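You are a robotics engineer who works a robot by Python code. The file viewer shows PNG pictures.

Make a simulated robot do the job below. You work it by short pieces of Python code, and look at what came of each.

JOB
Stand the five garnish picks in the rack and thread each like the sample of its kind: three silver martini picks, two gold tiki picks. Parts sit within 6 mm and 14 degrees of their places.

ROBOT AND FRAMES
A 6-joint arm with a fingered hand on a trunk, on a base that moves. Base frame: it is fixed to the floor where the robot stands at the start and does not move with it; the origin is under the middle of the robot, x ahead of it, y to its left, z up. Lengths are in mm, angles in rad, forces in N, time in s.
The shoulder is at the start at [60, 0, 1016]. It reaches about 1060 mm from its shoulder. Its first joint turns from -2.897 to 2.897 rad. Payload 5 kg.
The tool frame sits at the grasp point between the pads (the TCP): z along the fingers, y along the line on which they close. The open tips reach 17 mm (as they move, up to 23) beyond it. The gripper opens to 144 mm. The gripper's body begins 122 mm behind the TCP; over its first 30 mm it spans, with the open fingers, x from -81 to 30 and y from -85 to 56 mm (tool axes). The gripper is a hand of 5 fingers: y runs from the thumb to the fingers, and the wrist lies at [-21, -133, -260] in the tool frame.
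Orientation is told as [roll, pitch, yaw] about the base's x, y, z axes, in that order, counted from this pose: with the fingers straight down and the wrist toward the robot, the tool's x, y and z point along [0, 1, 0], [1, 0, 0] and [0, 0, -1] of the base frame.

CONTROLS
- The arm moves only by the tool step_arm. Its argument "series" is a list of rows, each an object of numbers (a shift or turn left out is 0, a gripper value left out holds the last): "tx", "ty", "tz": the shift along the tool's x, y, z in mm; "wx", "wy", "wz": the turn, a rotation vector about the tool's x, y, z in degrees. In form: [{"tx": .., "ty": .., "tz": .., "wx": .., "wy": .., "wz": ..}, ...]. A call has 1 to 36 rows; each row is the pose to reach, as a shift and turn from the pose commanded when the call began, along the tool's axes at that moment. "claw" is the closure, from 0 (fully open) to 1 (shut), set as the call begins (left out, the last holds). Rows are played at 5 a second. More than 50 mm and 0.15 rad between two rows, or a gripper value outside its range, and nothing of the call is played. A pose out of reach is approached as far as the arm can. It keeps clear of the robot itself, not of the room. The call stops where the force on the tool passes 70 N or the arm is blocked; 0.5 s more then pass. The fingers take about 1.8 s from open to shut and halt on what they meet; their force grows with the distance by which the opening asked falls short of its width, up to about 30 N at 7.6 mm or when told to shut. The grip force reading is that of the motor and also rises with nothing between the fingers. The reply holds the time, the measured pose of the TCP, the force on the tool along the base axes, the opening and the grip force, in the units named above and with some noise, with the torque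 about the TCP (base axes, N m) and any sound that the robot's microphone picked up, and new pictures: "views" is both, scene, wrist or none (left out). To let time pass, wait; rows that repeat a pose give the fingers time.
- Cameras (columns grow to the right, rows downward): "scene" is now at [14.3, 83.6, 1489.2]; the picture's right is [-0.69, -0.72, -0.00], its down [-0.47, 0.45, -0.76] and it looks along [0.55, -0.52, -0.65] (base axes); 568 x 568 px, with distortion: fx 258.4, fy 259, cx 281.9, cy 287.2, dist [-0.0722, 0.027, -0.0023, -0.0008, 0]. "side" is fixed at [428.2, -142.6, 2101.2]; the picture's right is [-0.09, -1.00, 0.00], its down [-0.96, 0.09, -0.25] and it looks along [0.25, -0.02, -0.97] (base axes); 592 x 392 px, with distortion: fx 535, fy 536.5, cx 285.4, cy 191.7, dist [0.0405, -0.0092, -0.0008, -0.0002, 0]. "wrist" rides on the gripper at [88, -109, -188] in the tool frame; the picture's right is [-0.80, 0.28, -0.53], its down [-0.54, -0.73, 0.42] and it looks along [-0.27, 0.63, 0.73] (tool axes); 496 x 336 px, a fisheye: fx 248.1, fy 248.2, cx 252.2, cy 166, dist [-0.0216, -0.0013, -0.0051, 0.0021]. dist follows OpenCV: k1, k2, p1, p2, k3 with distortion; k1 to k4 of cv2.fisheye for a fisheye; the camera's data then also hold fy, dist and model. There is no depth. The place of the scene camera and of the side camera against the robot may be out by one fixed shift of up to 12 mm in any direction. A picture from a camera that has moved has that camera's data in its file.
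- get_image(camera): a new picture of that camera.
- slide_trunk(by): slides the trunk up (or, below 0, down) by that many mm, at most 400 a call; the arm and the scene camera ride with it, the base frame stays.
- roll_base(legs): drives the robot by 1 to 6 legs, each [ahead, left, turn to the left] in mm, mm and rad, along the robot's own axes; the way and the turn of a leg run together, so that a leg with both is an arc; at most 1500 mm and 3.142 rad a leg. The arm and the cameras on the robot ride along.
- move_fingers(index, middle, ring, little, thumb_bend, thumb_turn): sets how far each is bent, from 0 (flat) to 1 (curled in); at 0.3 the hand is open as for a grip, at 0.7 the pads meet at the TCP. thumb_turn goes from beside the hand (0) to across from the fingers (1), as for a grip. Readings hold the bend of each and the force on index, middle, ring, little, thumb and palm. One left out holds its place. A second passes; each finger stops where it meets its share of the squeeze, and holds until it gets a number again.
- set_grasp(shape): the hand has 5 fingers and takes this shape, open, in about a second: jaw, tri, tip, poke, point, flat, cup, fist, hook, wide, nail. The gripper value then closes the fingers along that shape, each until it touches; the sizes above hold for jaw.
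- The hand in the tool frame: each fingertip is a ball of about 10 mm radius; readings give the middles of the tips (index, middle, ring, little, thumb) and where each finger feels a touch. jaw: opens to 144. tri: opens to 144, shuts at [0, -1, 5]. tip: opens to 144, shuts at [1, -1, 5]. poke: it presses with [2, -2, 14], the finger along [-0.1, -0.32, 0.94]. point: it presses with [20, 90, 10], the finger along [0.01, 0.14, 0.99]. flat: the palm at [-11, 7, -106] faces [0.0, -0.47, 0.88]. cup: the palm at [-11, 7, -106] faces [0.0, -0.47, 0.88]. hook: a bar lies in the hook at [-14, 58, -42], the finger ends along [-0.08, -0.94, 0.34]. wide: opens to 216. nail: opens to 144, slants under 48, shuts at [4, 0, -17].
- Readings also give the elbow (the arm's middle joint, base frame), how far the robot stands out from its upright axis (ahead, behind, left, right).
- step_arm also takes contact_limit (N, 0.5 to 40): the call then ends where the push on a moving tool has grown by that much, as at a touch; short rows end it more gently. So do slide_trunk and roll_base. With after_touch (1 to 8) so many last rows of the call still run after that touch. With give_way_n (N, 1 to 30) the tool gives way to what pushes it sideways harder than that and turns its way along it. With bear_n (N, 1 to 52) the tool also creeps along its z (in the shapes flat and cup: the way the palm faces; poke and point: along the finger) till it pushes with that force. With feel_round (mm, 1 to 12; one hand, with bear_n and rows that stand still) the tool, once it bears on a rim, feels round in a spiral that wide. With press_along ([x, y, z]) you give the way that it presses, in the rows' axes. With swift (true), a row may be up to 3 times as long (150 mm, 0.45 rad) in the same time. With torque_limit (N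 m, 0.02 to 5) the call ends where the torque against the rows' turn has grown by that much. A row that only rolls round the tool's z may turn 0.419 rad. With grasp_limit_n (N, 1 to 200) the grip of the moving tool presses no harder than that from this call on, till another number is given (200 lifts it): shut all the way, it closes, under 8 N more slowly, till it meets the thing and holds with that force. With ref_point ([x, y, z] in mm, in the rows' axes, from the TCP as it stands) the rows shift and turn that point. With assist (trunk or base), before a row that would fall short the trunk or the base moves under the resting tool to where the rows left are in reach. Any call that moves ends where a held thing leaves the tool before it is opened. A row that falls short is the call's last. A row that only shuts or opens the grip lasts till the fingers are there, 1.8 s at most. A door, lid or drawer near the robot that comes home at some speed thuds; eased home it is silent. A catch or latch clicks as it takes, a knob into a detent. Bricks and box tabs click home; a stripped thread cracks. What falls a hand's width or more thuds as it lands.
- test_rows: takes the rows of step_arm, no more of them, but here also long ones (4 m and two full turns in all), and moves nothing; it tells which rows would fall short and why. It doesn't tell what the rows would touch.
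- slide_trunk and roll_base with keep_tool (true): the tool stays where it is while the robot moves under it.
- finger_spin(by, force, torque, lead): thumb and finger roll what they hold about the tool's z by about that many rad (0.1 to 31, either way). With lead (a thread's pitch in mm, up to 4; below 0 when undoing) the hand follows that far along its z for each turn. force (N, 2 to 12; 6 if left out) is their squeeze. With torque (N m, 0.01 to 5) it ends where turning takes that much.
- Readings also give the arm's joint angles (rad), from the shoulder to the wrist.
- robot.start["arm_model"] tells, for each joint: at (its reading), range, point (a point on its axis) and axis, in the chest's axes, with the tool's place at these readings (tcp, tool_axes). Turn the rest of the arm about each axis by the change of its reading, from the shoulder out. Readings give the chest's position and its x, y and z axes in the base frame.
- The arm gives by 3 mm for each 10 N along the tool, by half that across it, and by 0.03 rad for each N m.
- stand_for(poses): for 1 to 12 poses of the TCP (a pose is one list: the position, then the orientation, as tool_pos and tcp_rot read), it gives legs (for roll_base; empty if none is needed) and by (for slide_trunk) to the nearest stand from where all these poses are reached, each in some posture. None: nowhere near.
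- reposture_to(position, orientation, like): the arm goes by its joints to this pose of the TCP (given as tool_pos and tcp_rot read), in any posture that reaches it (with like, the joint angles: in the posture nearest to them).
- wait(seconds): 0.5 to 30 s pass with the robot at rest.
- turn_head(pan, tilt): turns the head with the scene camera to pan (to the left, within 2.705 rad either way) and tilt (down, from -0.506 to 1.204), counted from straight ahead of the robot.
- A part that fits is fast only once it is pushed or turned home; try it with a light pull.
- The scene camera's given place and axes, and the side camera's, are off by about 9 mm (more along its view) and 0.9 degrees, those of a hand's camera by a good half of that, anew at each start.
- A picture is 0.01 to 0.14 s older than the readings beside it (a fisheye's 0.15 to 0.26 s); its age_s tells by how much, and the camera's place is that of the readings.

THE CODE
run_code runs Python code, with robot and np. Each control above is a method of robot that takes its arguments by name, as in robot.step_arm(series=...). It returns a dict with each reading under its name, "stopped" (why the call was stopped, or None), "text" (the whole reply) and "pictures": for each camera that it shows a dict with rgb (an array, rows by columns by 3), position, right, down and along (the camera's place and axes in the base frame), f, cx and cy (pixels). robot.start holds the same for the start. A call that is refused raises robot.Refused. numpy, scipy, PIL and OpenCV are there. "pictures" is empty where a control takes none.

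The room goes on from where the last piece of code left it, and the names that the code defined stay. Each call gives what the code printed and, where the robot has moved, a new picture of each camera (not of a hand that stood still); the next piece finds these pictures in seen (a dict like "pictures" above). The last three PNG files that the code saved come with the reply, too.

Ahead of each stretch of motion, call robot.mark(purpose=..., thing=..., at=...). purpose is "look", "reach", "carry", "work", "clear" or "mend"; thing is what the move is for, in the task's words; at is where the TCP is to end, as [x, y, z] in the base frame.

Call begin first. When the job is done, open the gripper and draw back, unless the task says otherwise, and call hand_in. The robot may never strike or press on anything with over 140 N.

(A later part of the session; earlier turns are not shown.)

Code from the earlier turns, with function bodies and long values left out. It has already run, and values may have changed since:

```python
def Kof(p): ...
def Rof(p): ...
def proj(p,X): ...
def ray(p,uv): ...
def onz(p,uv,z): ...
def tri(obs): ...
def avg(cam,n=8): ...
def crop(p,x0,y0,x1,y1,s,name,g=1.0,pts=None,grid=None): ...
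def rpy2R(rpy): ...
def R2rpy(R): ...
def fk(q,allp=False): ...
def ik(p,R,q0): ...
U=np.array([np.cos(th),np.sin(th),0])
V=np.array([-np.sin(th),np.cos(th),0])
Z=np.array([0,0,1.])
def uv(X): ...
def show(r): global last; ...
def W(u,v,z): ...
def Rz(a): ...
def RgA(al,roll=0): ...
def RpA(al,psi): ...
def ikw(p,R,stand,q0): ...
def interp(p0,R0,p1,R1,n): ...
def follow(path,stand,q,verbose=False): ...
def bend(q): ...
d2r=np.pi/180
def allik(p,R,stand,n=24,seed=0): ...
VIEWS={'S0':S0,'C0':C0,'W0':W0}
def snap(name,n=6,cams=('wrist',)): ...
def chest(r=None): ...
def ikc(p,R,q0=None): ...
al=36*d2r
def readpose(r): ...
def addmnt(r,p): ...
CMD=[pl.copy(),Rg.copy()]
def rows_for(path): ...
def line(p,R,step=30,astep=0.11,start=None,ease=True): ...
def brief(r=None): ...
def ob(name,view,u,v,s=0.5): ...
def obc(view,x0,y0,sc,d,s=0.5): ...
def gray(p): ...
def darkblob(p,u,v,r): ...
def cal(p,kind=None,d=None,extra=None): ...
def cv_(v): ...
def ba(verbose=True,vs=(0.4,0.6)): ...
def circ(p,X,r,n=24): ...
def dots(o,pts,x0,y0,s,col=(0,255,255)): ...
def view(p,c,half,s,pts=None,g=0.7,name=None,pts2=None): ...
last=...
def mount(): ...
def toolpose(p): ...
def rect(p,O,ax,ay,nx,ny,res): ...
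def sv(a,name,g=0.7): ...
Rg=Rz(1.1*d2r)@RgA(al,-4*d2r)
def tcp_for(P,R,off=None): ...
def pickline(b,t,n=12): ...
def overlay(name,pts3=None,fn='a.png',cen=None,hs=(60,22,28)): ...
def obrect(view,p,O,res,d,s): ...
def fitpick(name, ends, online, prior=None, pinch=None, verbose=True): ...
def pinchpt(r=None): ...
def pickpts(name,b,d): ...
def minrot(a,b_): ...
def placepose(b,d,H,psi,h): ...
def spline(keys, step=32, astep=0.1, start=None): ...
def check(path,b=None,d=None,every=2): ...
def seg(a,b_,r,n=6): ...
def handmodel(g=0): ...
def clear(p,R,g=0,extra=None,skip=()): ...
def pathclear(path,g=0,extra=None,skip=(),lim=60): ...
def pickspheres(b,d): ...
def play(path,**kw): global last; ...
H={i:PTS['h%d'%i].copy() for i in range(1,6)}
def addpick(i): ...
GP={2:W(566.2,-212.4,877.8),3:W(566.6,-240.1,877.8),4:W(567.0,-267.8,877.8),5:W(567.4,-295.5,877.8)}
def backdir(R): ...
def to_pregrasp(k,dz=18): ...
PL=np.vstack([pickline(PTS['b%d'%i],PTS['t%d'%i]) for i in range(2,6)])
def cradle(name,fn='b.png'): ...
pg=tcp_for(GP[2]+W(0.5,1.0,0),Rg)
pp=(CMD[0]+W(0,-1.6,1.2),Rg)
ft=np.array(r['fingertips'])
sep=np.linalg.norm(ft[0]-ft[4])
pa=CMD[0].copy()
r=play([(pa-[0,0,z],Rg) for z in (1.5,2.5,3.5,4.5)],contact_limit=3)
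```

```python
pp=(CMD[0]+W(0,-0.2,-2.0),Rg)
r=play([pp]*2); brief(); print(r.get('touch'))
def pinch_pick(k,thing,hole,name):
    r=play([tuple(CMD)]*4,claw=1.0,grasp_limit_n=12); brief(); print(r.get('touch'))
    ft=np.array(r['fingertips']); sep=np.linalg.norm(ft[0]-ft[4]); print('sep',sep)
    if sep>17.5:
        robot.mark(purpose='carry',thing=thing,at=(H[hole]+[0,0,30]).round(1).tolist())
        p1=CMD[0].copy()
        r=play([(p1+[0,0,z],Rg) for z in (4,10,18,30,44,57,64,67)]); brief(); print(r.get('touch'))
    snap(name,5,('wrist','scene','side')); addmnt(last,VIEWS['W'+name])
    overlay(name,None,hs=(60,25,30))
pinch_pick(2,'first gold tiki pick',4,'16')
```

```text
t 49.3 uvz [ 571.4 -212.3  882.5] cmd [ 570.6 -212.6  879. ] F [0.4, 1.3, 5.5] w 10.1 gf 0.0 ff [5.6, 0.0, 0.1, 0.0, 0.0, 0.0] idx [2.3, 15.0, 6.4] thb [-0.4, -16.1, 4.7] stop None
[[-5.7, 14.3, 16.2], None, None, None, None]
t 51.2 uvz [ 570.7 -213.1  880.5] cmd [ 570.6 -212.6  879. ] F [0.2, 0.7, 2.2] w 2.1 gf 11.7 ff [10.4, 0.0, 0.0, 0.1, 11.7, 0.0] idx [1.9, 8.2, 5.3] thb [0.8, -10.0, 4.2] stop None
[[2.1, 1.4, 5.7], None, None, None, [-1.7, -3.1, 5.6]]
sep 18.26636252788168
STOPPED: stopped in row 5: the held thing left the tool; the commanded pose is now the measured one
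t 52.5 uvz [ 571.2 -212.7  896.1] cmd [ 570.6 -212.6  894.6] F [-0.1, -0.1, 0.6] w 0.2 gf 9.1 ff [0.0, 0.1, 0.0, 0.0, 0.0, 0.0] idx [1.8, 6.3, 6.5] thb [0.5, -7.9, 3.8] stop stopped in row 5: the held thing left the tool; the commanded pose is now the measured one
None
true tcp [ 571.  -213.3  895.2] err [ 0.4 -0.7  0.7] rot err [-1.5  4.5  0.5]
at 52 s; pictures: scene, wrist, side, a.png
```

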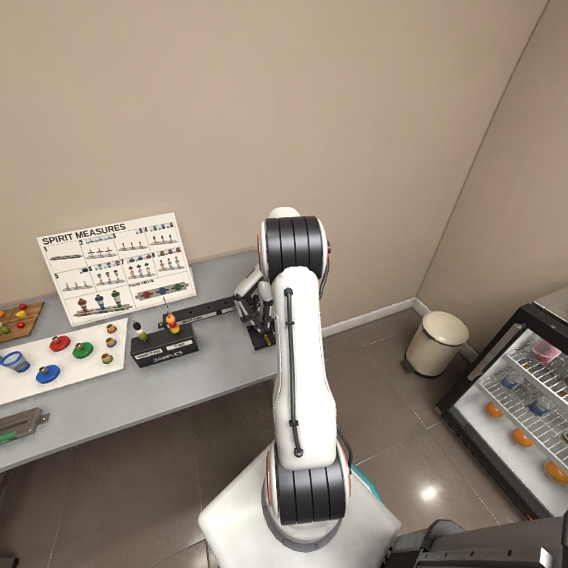

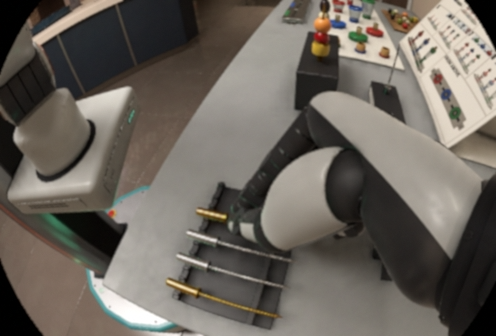

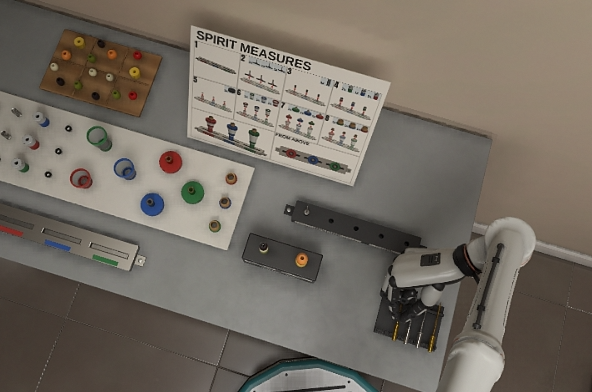

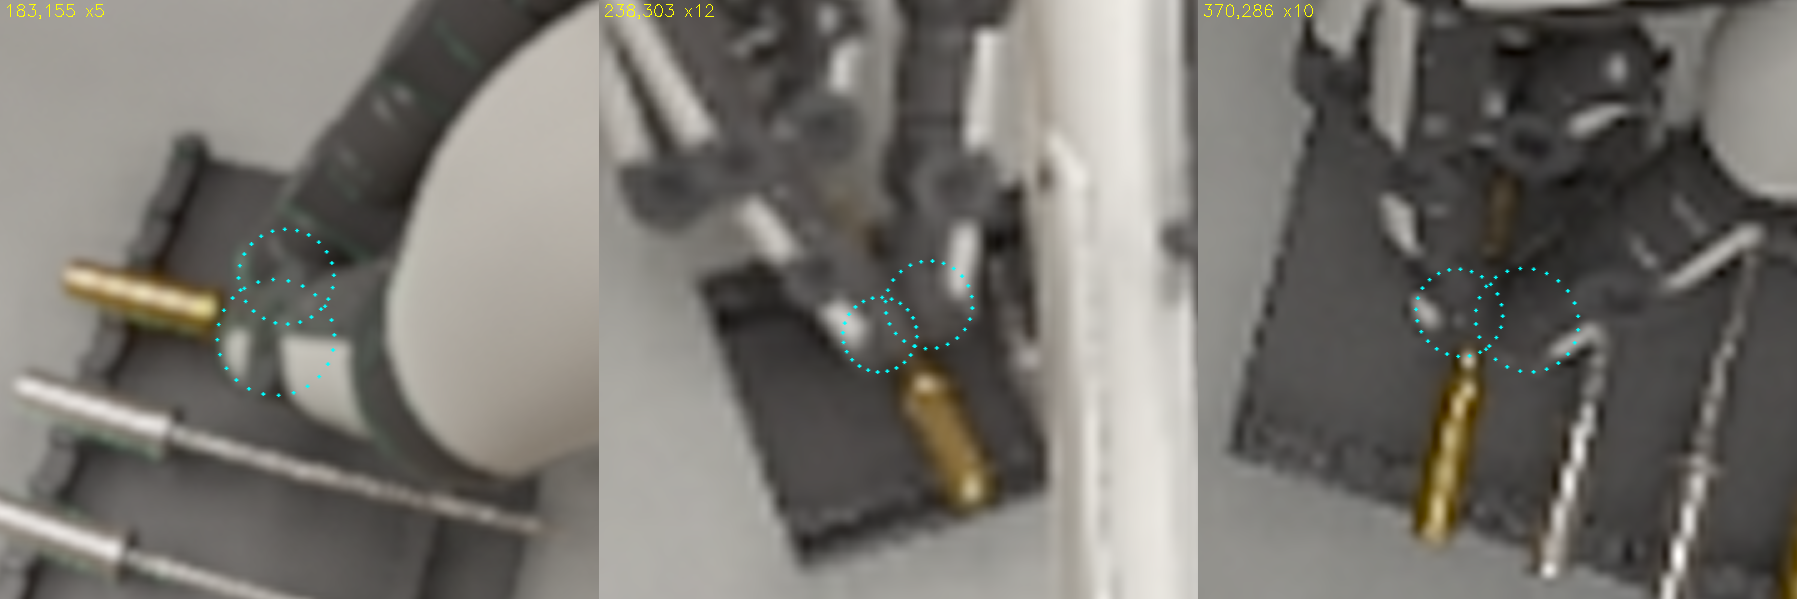

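```python
CMD[0],CMD[1]=readpose(last)
Rg=Rz(1.1*d2r)@RgA(al,1*d2r)
pg=tcp_for(GP[2]+W(0.5,-0.4,-0.5),Rg)
robot.mark(purpose='mend',thing='first gold tiki pick',at=pg.round(1).tolist())
r=play(line(pg+[0,0,13],Rg,step=3)+[(pg+[0,0,13],Rg)],claw=1-9.0/144); brief()
snap('17',3,('wrist','scene','side'))
overlay('17',PL); cradle('17')
```

```text
t 53.4 uvz [ 569.6 -213.3  894.2] cmd [ 570.6 -212.5  895.1] F [1.1, -0.3, -0.3] w 9.2 gf 0.0 ff [0.1, 0.0, 0.1, 0.0, 0.0, 0.1] idx [1.8, 14.0, 6.3] thb [-0.1, -15.6, 3.2] stop None
true tcp [ 569.6 -213.2  894.8] err [-1.  -0.7 -0.3] rot err [-5.3  3.9  0.7]
at 53 s; pictures: scene, wrist, side, a.png, b.png
```

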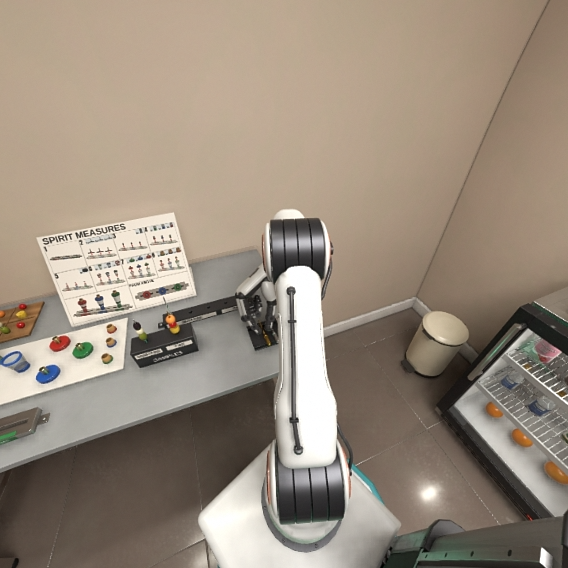

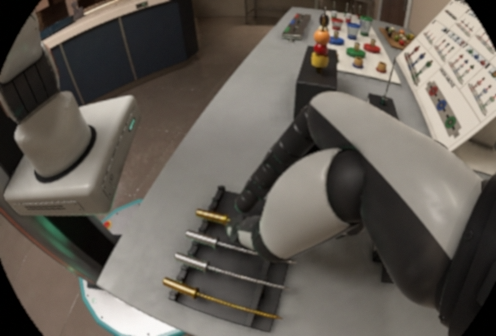

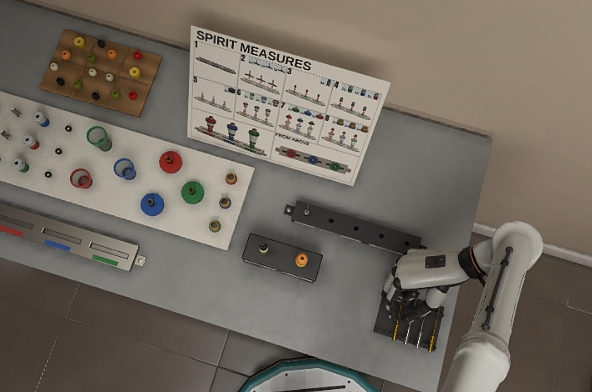

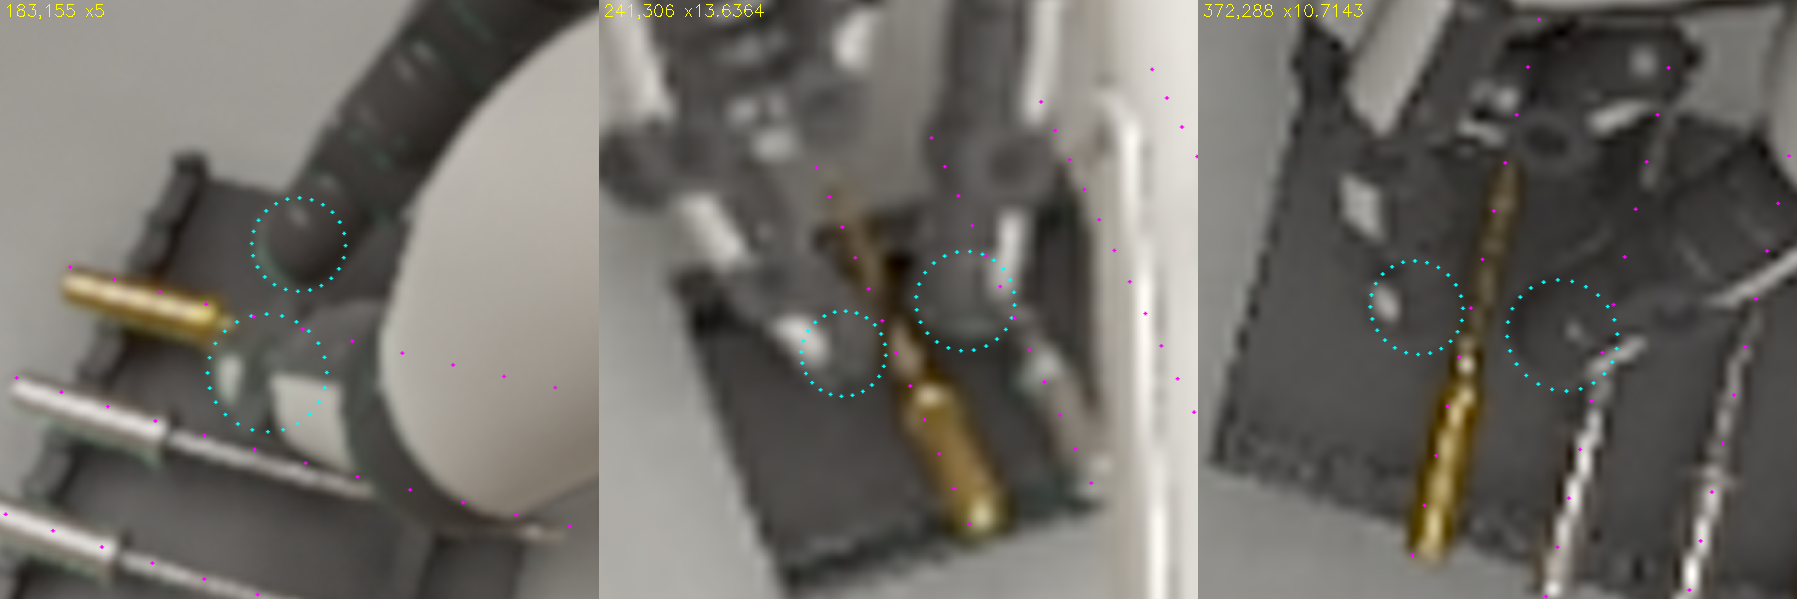

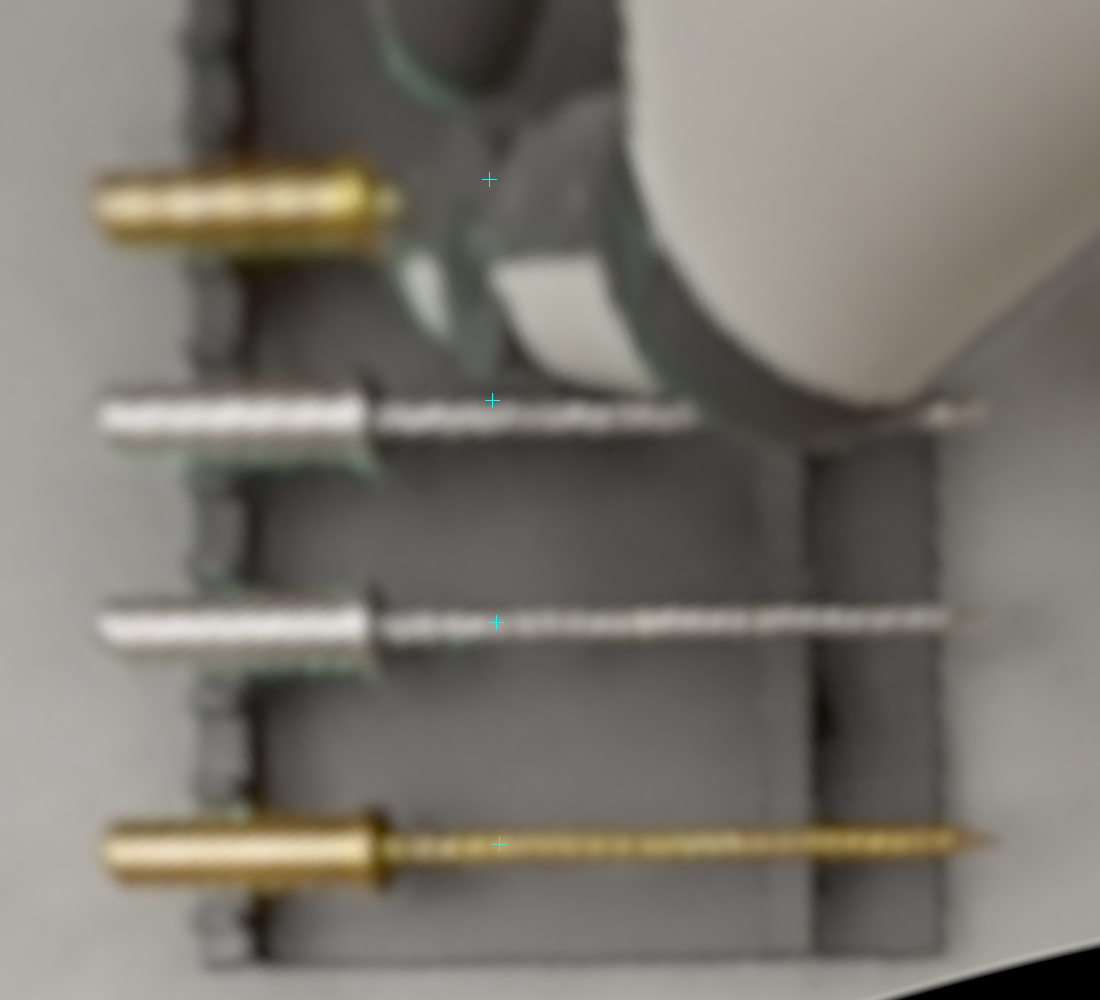

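```python
pg=tcp_for(GP[2]+W(0.5,0.0,-2.6),Rg)
path=[(pg+[0,0,z],Rg) for z in (11,7,4,2,1,0,0)]
r=play(path,contact_limit=6); brief(); print(r.get('touch'))
snap('18',3,('wrist','scene','side'))
overlay('18',PL)
```

```text
STOPPED: stopped in row 7: the force on the tool changed by as much as was asked; the commanded pose now lies on the row's line, as far along as the tool got
t 55.6 uvz [ 570.6 -212.4  882.5] cmd [ 570.6 -212.1  883.4] F [0.1, 0.5, 1.7] w 9.1 gf 0.2 ff [0.1, 0.0, 0.1, 0.1, 2.2, 0.1] idx [1.8, 14.0, 6.3] thb [-0.1, -15.6, 3.2] stop stopped in row 7: the force on the tool changed by as much as was asked; the commanded pose now lies on the row's line, as far along as the tool got
[None, None, None, None, [-8.0, -18.6, 15.8]]
true tcp [ 571.2 -213.4  881.8] err [ 0.6 -1.3 -1.6] rot err [-3.8  4.8 -0.8]
at 56 s; pictures: scene, wrist, side, a.png
```

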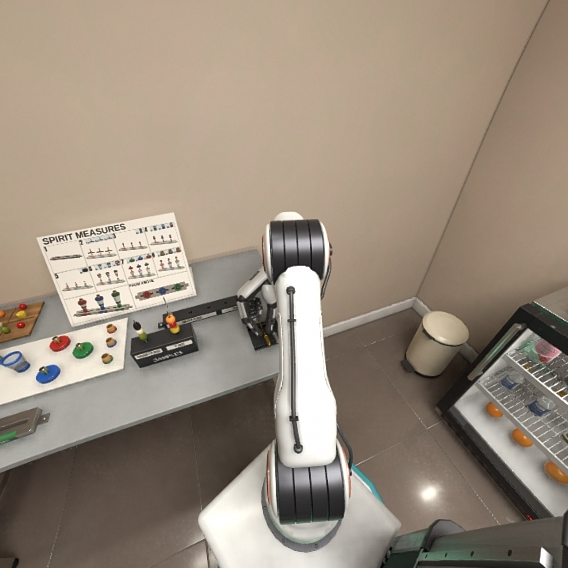

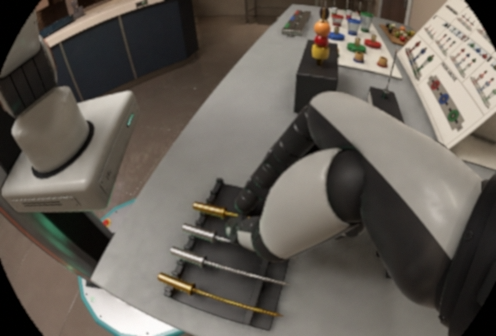

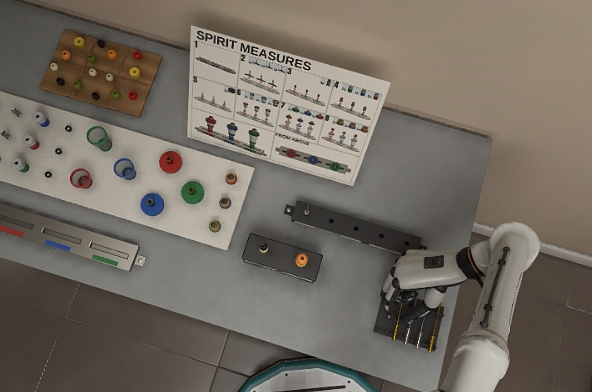

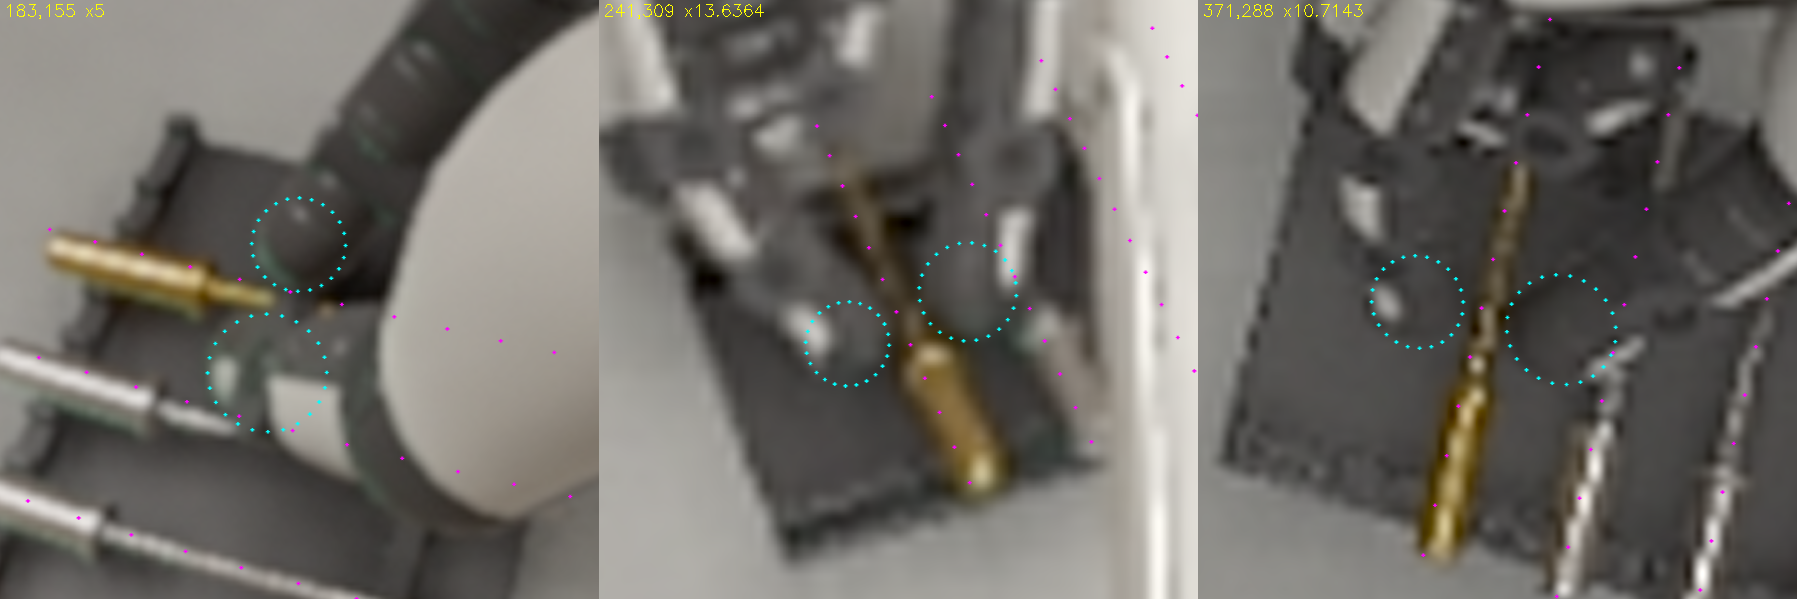

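```python
def holdinfo(r):
    ft=np.array(r['fingertips']); sep=np.linalg.norm(ft[0]-ft[4]); tc=r.get('touch'); off=None
    if tc and tc[0] and tc[4]:
        m=(np.array(tc[0])+np.array(tc[4]))/2-(ft[0]+ft[4])/2; off=float(m@np.array([-np.sin(al),0,np.cos(al)]))
    print('sep',round(sep,1),'touch',tc and [tc[0],tc[4]],'below by',off and round(off,1)); return sep,off
pp=(CMD[0]+W(0,0,-2.0),Rg)
r=play([pp]*5,claw=1.0,grasp_limit_n=5); brief(); holdinfo(r)
snap('19',3,('wrist','scene','side'))
overlay('19',PL)
```

```text
t 57.1 uvz [ 570.7 -213.6  882.3] cmd [ 570.6 -212.1  881.4] F [2.5, 0.7, 7.0] w 0.2 gf 5.1 ff [7.8, 0.1, 0.1, 0.0, 11.6, 0.0] idx [2.2, 6.3, 6.0] thb [1.4, -13.7, 5.6] stop None
sep 20.0 touch [[1.3, -1.5, 6.7], [-1.6, -8.2, 9.5]] below by 3.0
true tcp [ 571.9 -214.   881.1] err [ 1.3 -1.9 -0.3] rot err [-4.8  3.7 -1.4]
at 57 s; pictures: scene, wrist, side, a.png
```

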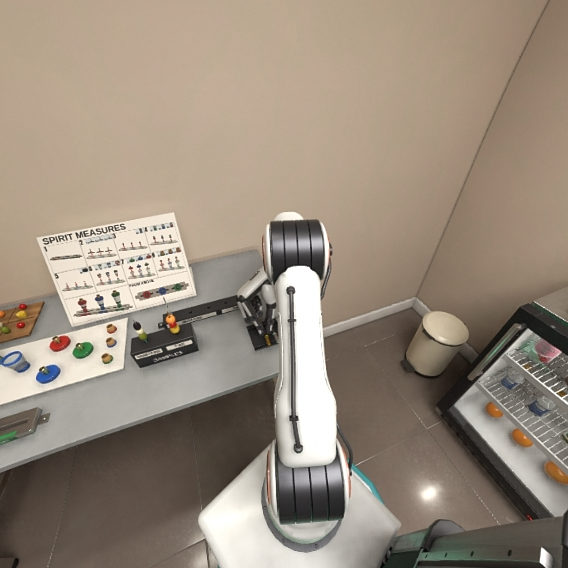

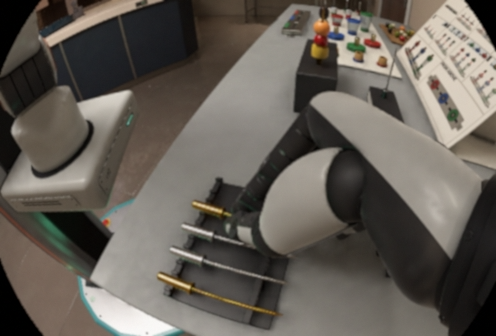

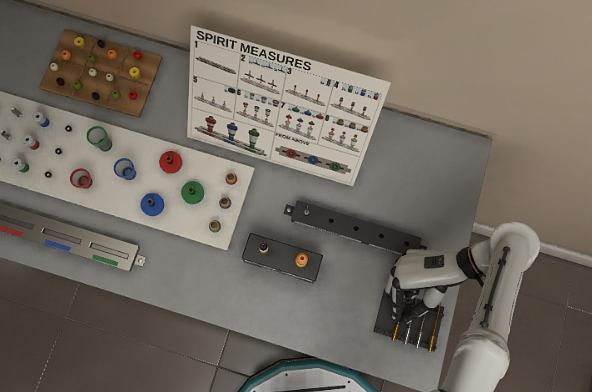

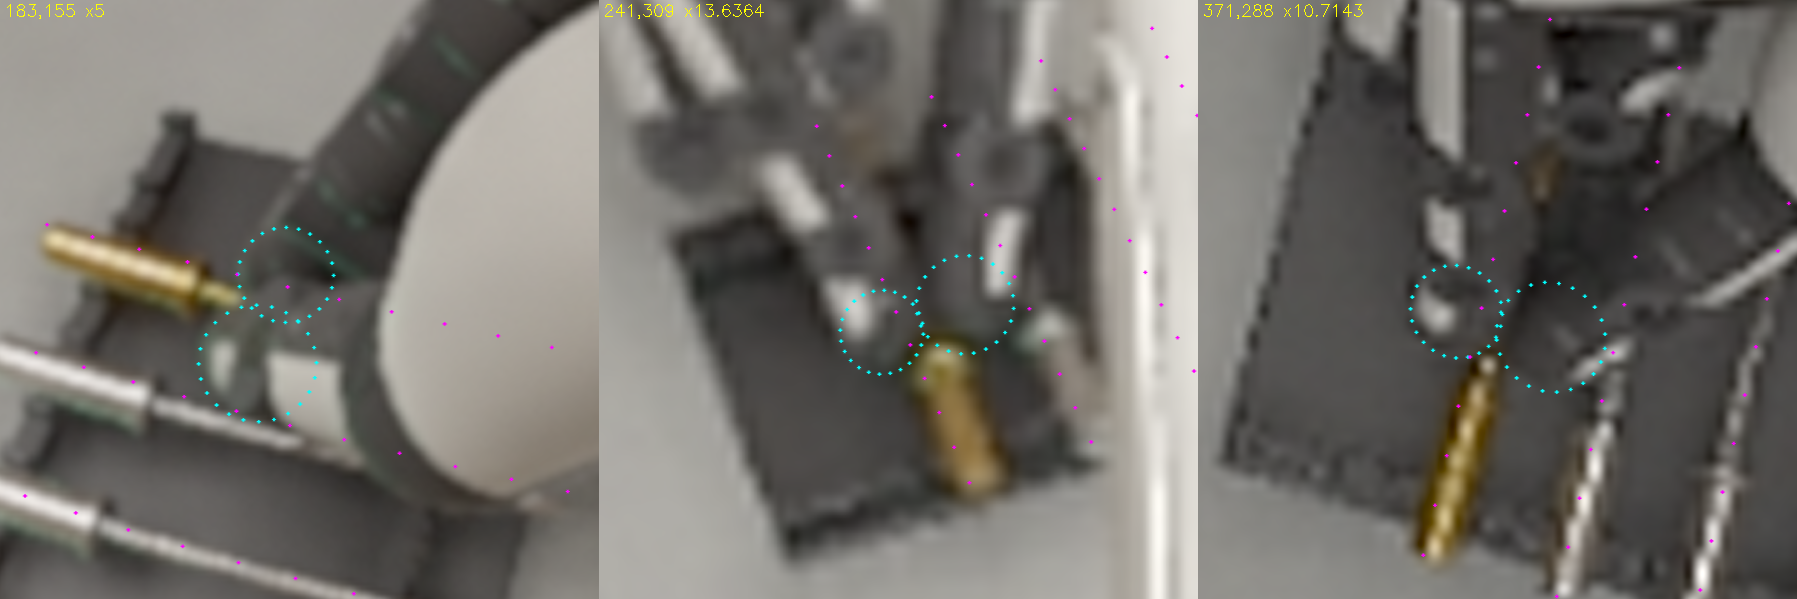

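```python
robot.mark(purpose='carry',thing='first gold tiki pick',at=(H[4]+[0,0,30]).round(1).tolist())
p1=CMD[0].copy()
r=play([(p1+[0,0,z],Rg) for z in (3,7,13,21,32,44,56,63,65)]); brief(); holdinfo(r)
snap('20',5,('wrist','scene','side')); addmnt(last,VIEWS['W20'])
overlay('20',None,hs=(60,25,30))
```

```text
t 59.4 uvz [ 571.1 -211.5  944.9] cmd [ 570.6 -212.1  946.4] F [-0.3, 1.1, -0.2] w 0.2 gf 4.8 ff [0.0, 0.1, 0.0, 0.0, 0.1, 0.0] idx [2.4, 5.9, 5.9] thb [0.5, -7.7, 4.3] stop None
sep 13.8 touch None below by None
true tcp [ 570.6 -212.6  944.7] err [ 0.  -0.5 -1.8] rot err [-4.1  4.7 -0.2]
at 63 s; pictures: scene, wrist, side, a.png
```

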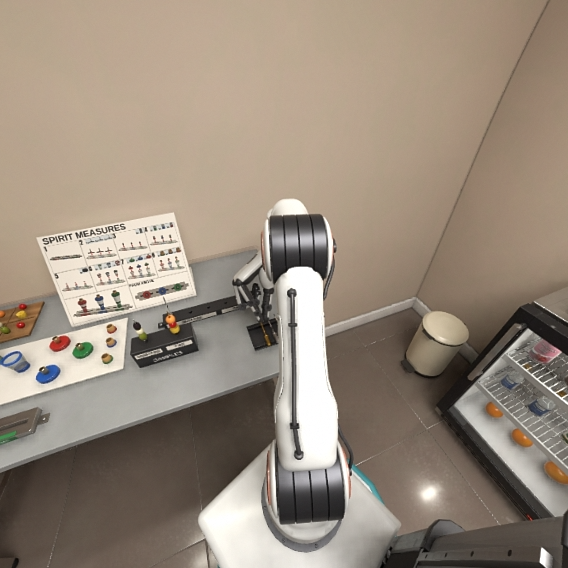

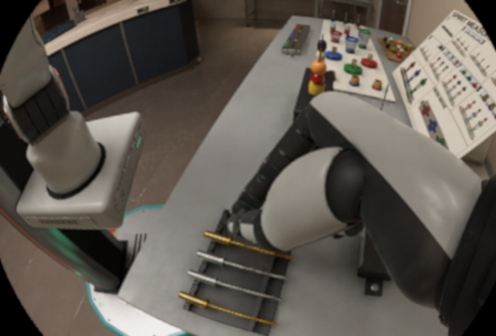

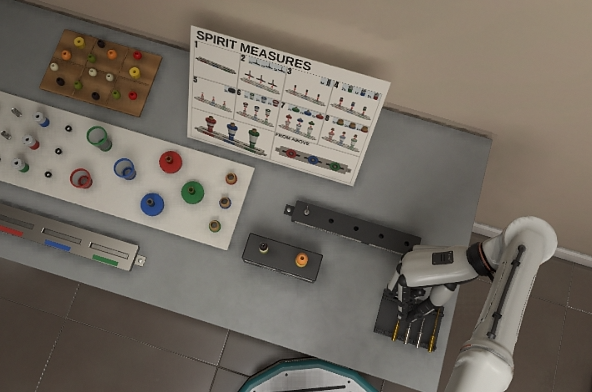

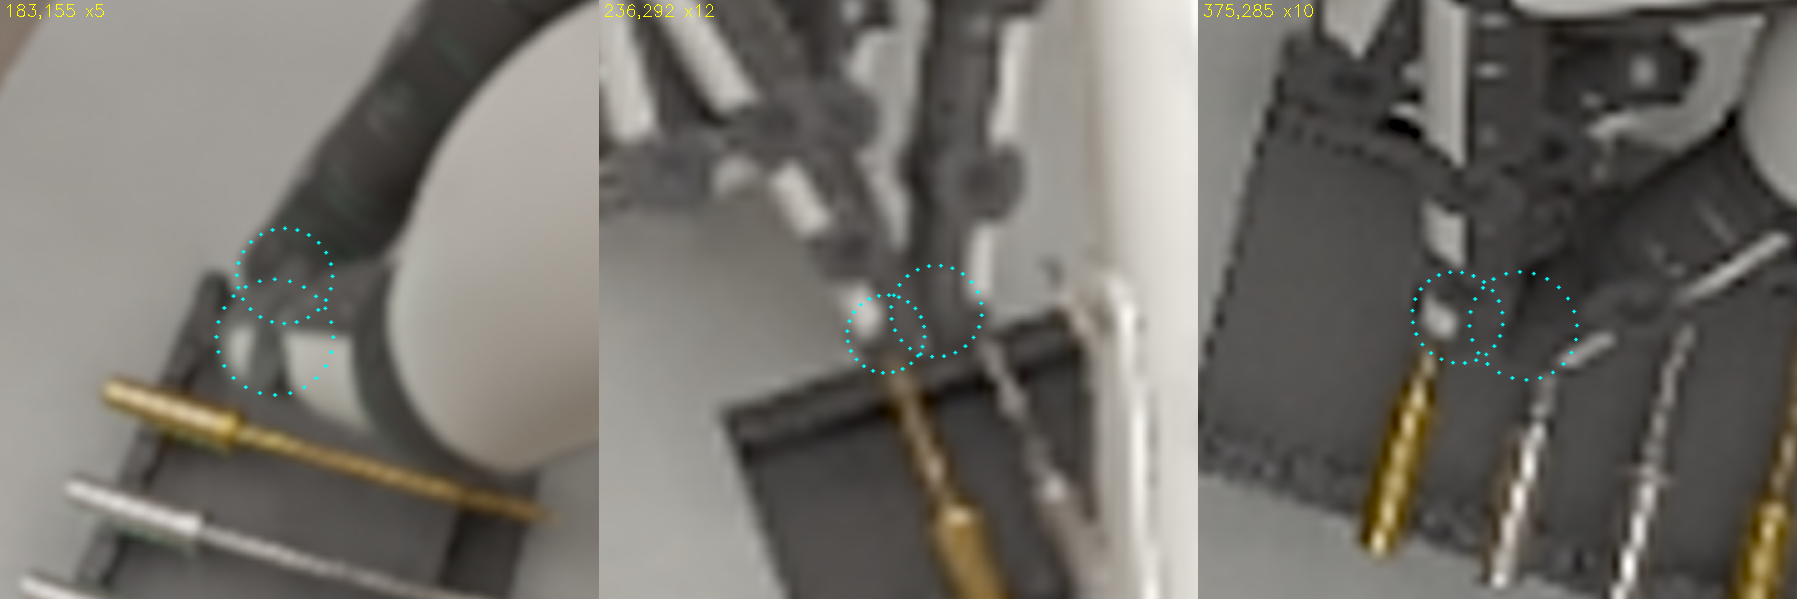

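```python
robot.mark(purpose='mend',thing='first gold tiki pick',at=CMD[0].round(1).tolist())
r=robot.set_grasp(shape='nail'); last=r; brief()
r=play([tuple(CMD)]*9,claw=1-13/144,grasp_limit_n=200); print(r['text'])
r=robot.wait(seconds=0.5); last=r; brief()
snap('21',5,('wrist','scene','side'))
overlay('21',None,hs=(60,25,30))
```

```text
t 64.0 uvz [ 571.1 -211.5  944.8] cmd [ 570.6 -212.1  946.4] F [-0.4, 0.1, 0.5] w 133.3 gf 0.1 ff [0.1, 0.0, 0.1, 0.0, 0.1, 0.0] idx [0.5, 77.4, 5.3] thb [-0.5, -80.3, 3.6] stop None
t: 68.4
tool_pos: [440.7, -420.3, 944.8]
tcp_rot: [0.631, -0.016, 1.182]
wrist_force: [0.5, 0.0, -0.2]
mean force: [0.03, -0.06, -0.07]
ft_torque: [0.0, 0.02, -0.01]
grip_width: 12.9
grip_force: 0.0
shape: nail
bend: [0.73, 0.93, 0.95, 0.96, 0.51, 1.0]
finger forces: [0.0, 0.1, 0.0, 0.1, 0.0, 0.0]
fingertips: [[3.7, 15.9, -15.8], [-11.9, -5.2, -67.2], [-35.0, -9.7, -78.1], [-51.3, -11.4, -87.0], [2.4, -18.7, -18.3]]
joint angles: [0.698, 0.59, 0.0, 1.442, -1.778, -2.367, 2.316]
elbow: [250.8, -364.2, 1286.5]
joints allow a turn about the tool's z of: [1.222, -0.349]
trunk travel left (down, up): [-425.0, 165.0]
robot x, y, heading: [15.3, -217.2, 0.002]
stands out: [592.0, 319.0, 319.0, 452.0]
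chest position: [16.3, -216.6, 1016.4]
chest axes: [[1.0, 0.0, -0.001], [0.0, 1.0, 0.0006], [0.001, -0.0006, 1.0]]
head pan, tilt: [-0.761, 0.712]
t 69.0 uvz [ 571.1 -211.5  944.8] cmd [ 570.6 -212.1  946.4] F [0.4, -1.2, -0.6] w 12.9 gf 0.1 ff [0.1, 0.0, 0.1, 0.0, 0.1, 0.0] idx [3.7, 15.9, -15.8] thb [2.4, -18.7, -18.3] stop None
true tcp [ 570.5 -212.6  944.6] err [-0.  -0.5 -1.8] rot err [-4.1  4.7 -0.2]
at 69 s; pictures: scene, wrist, side, a.png
```

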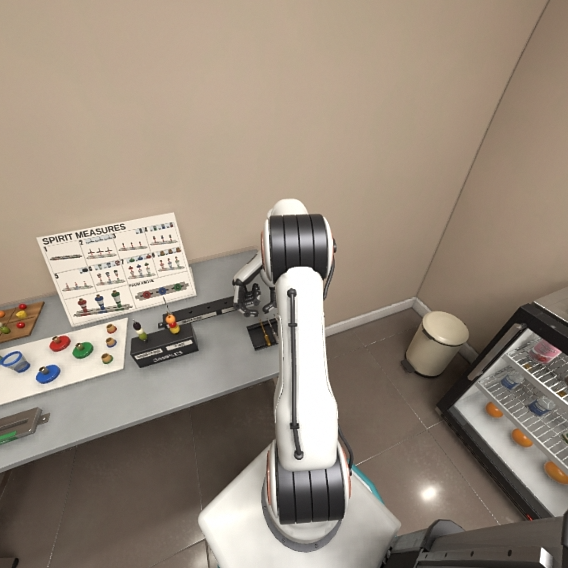

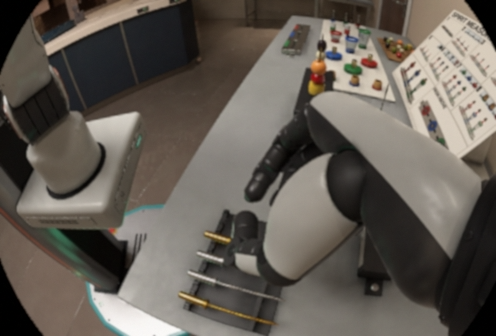

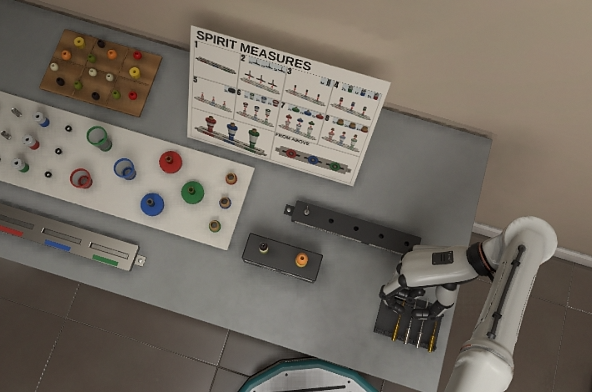

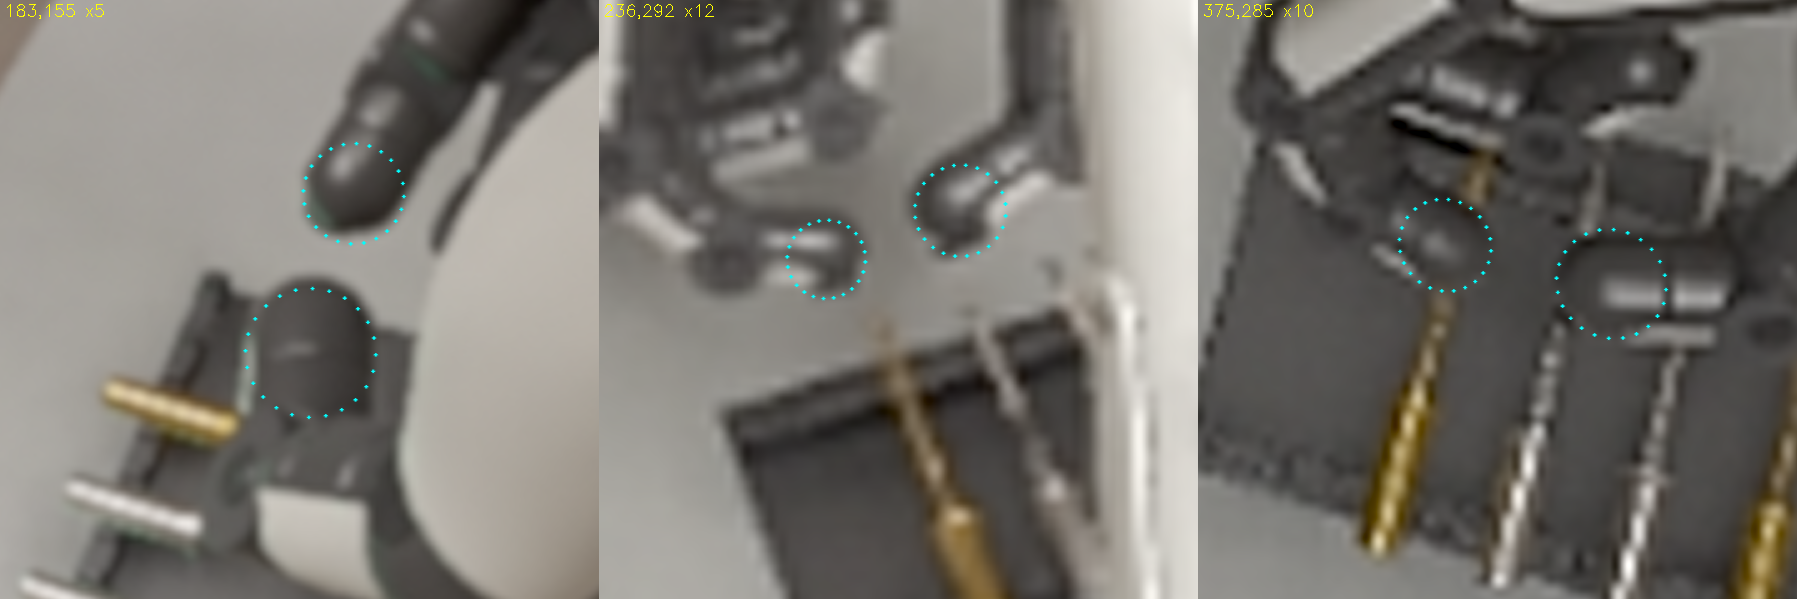

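```python
crop(VIEWS['W12'],160,175,300,335,8,'a.png',0.5)
o=[rect(cal(VIEWS[v]),W(515,-165,878),U,-V,500,1200,0.125) for v in ('W12','W21')]
o+=[rect(cal(VIEWS[v]),W(590,-165,878),U,-V,350,1200,0.125) for v in ('W21','S0')]
sv(np.hstack(o)*1.6,'b.png',0.7)
o=[rect(cal(VIEWS[v]),W(527,-165,895),-V,-Z,1200,320,0.125) for v in ('C1','C21','W0','W1')]
sv(np.vstack(o)*1.5,'c.png',0.6)
```

```text
at 69 s; pictures: a.png, b.png, c.png
```

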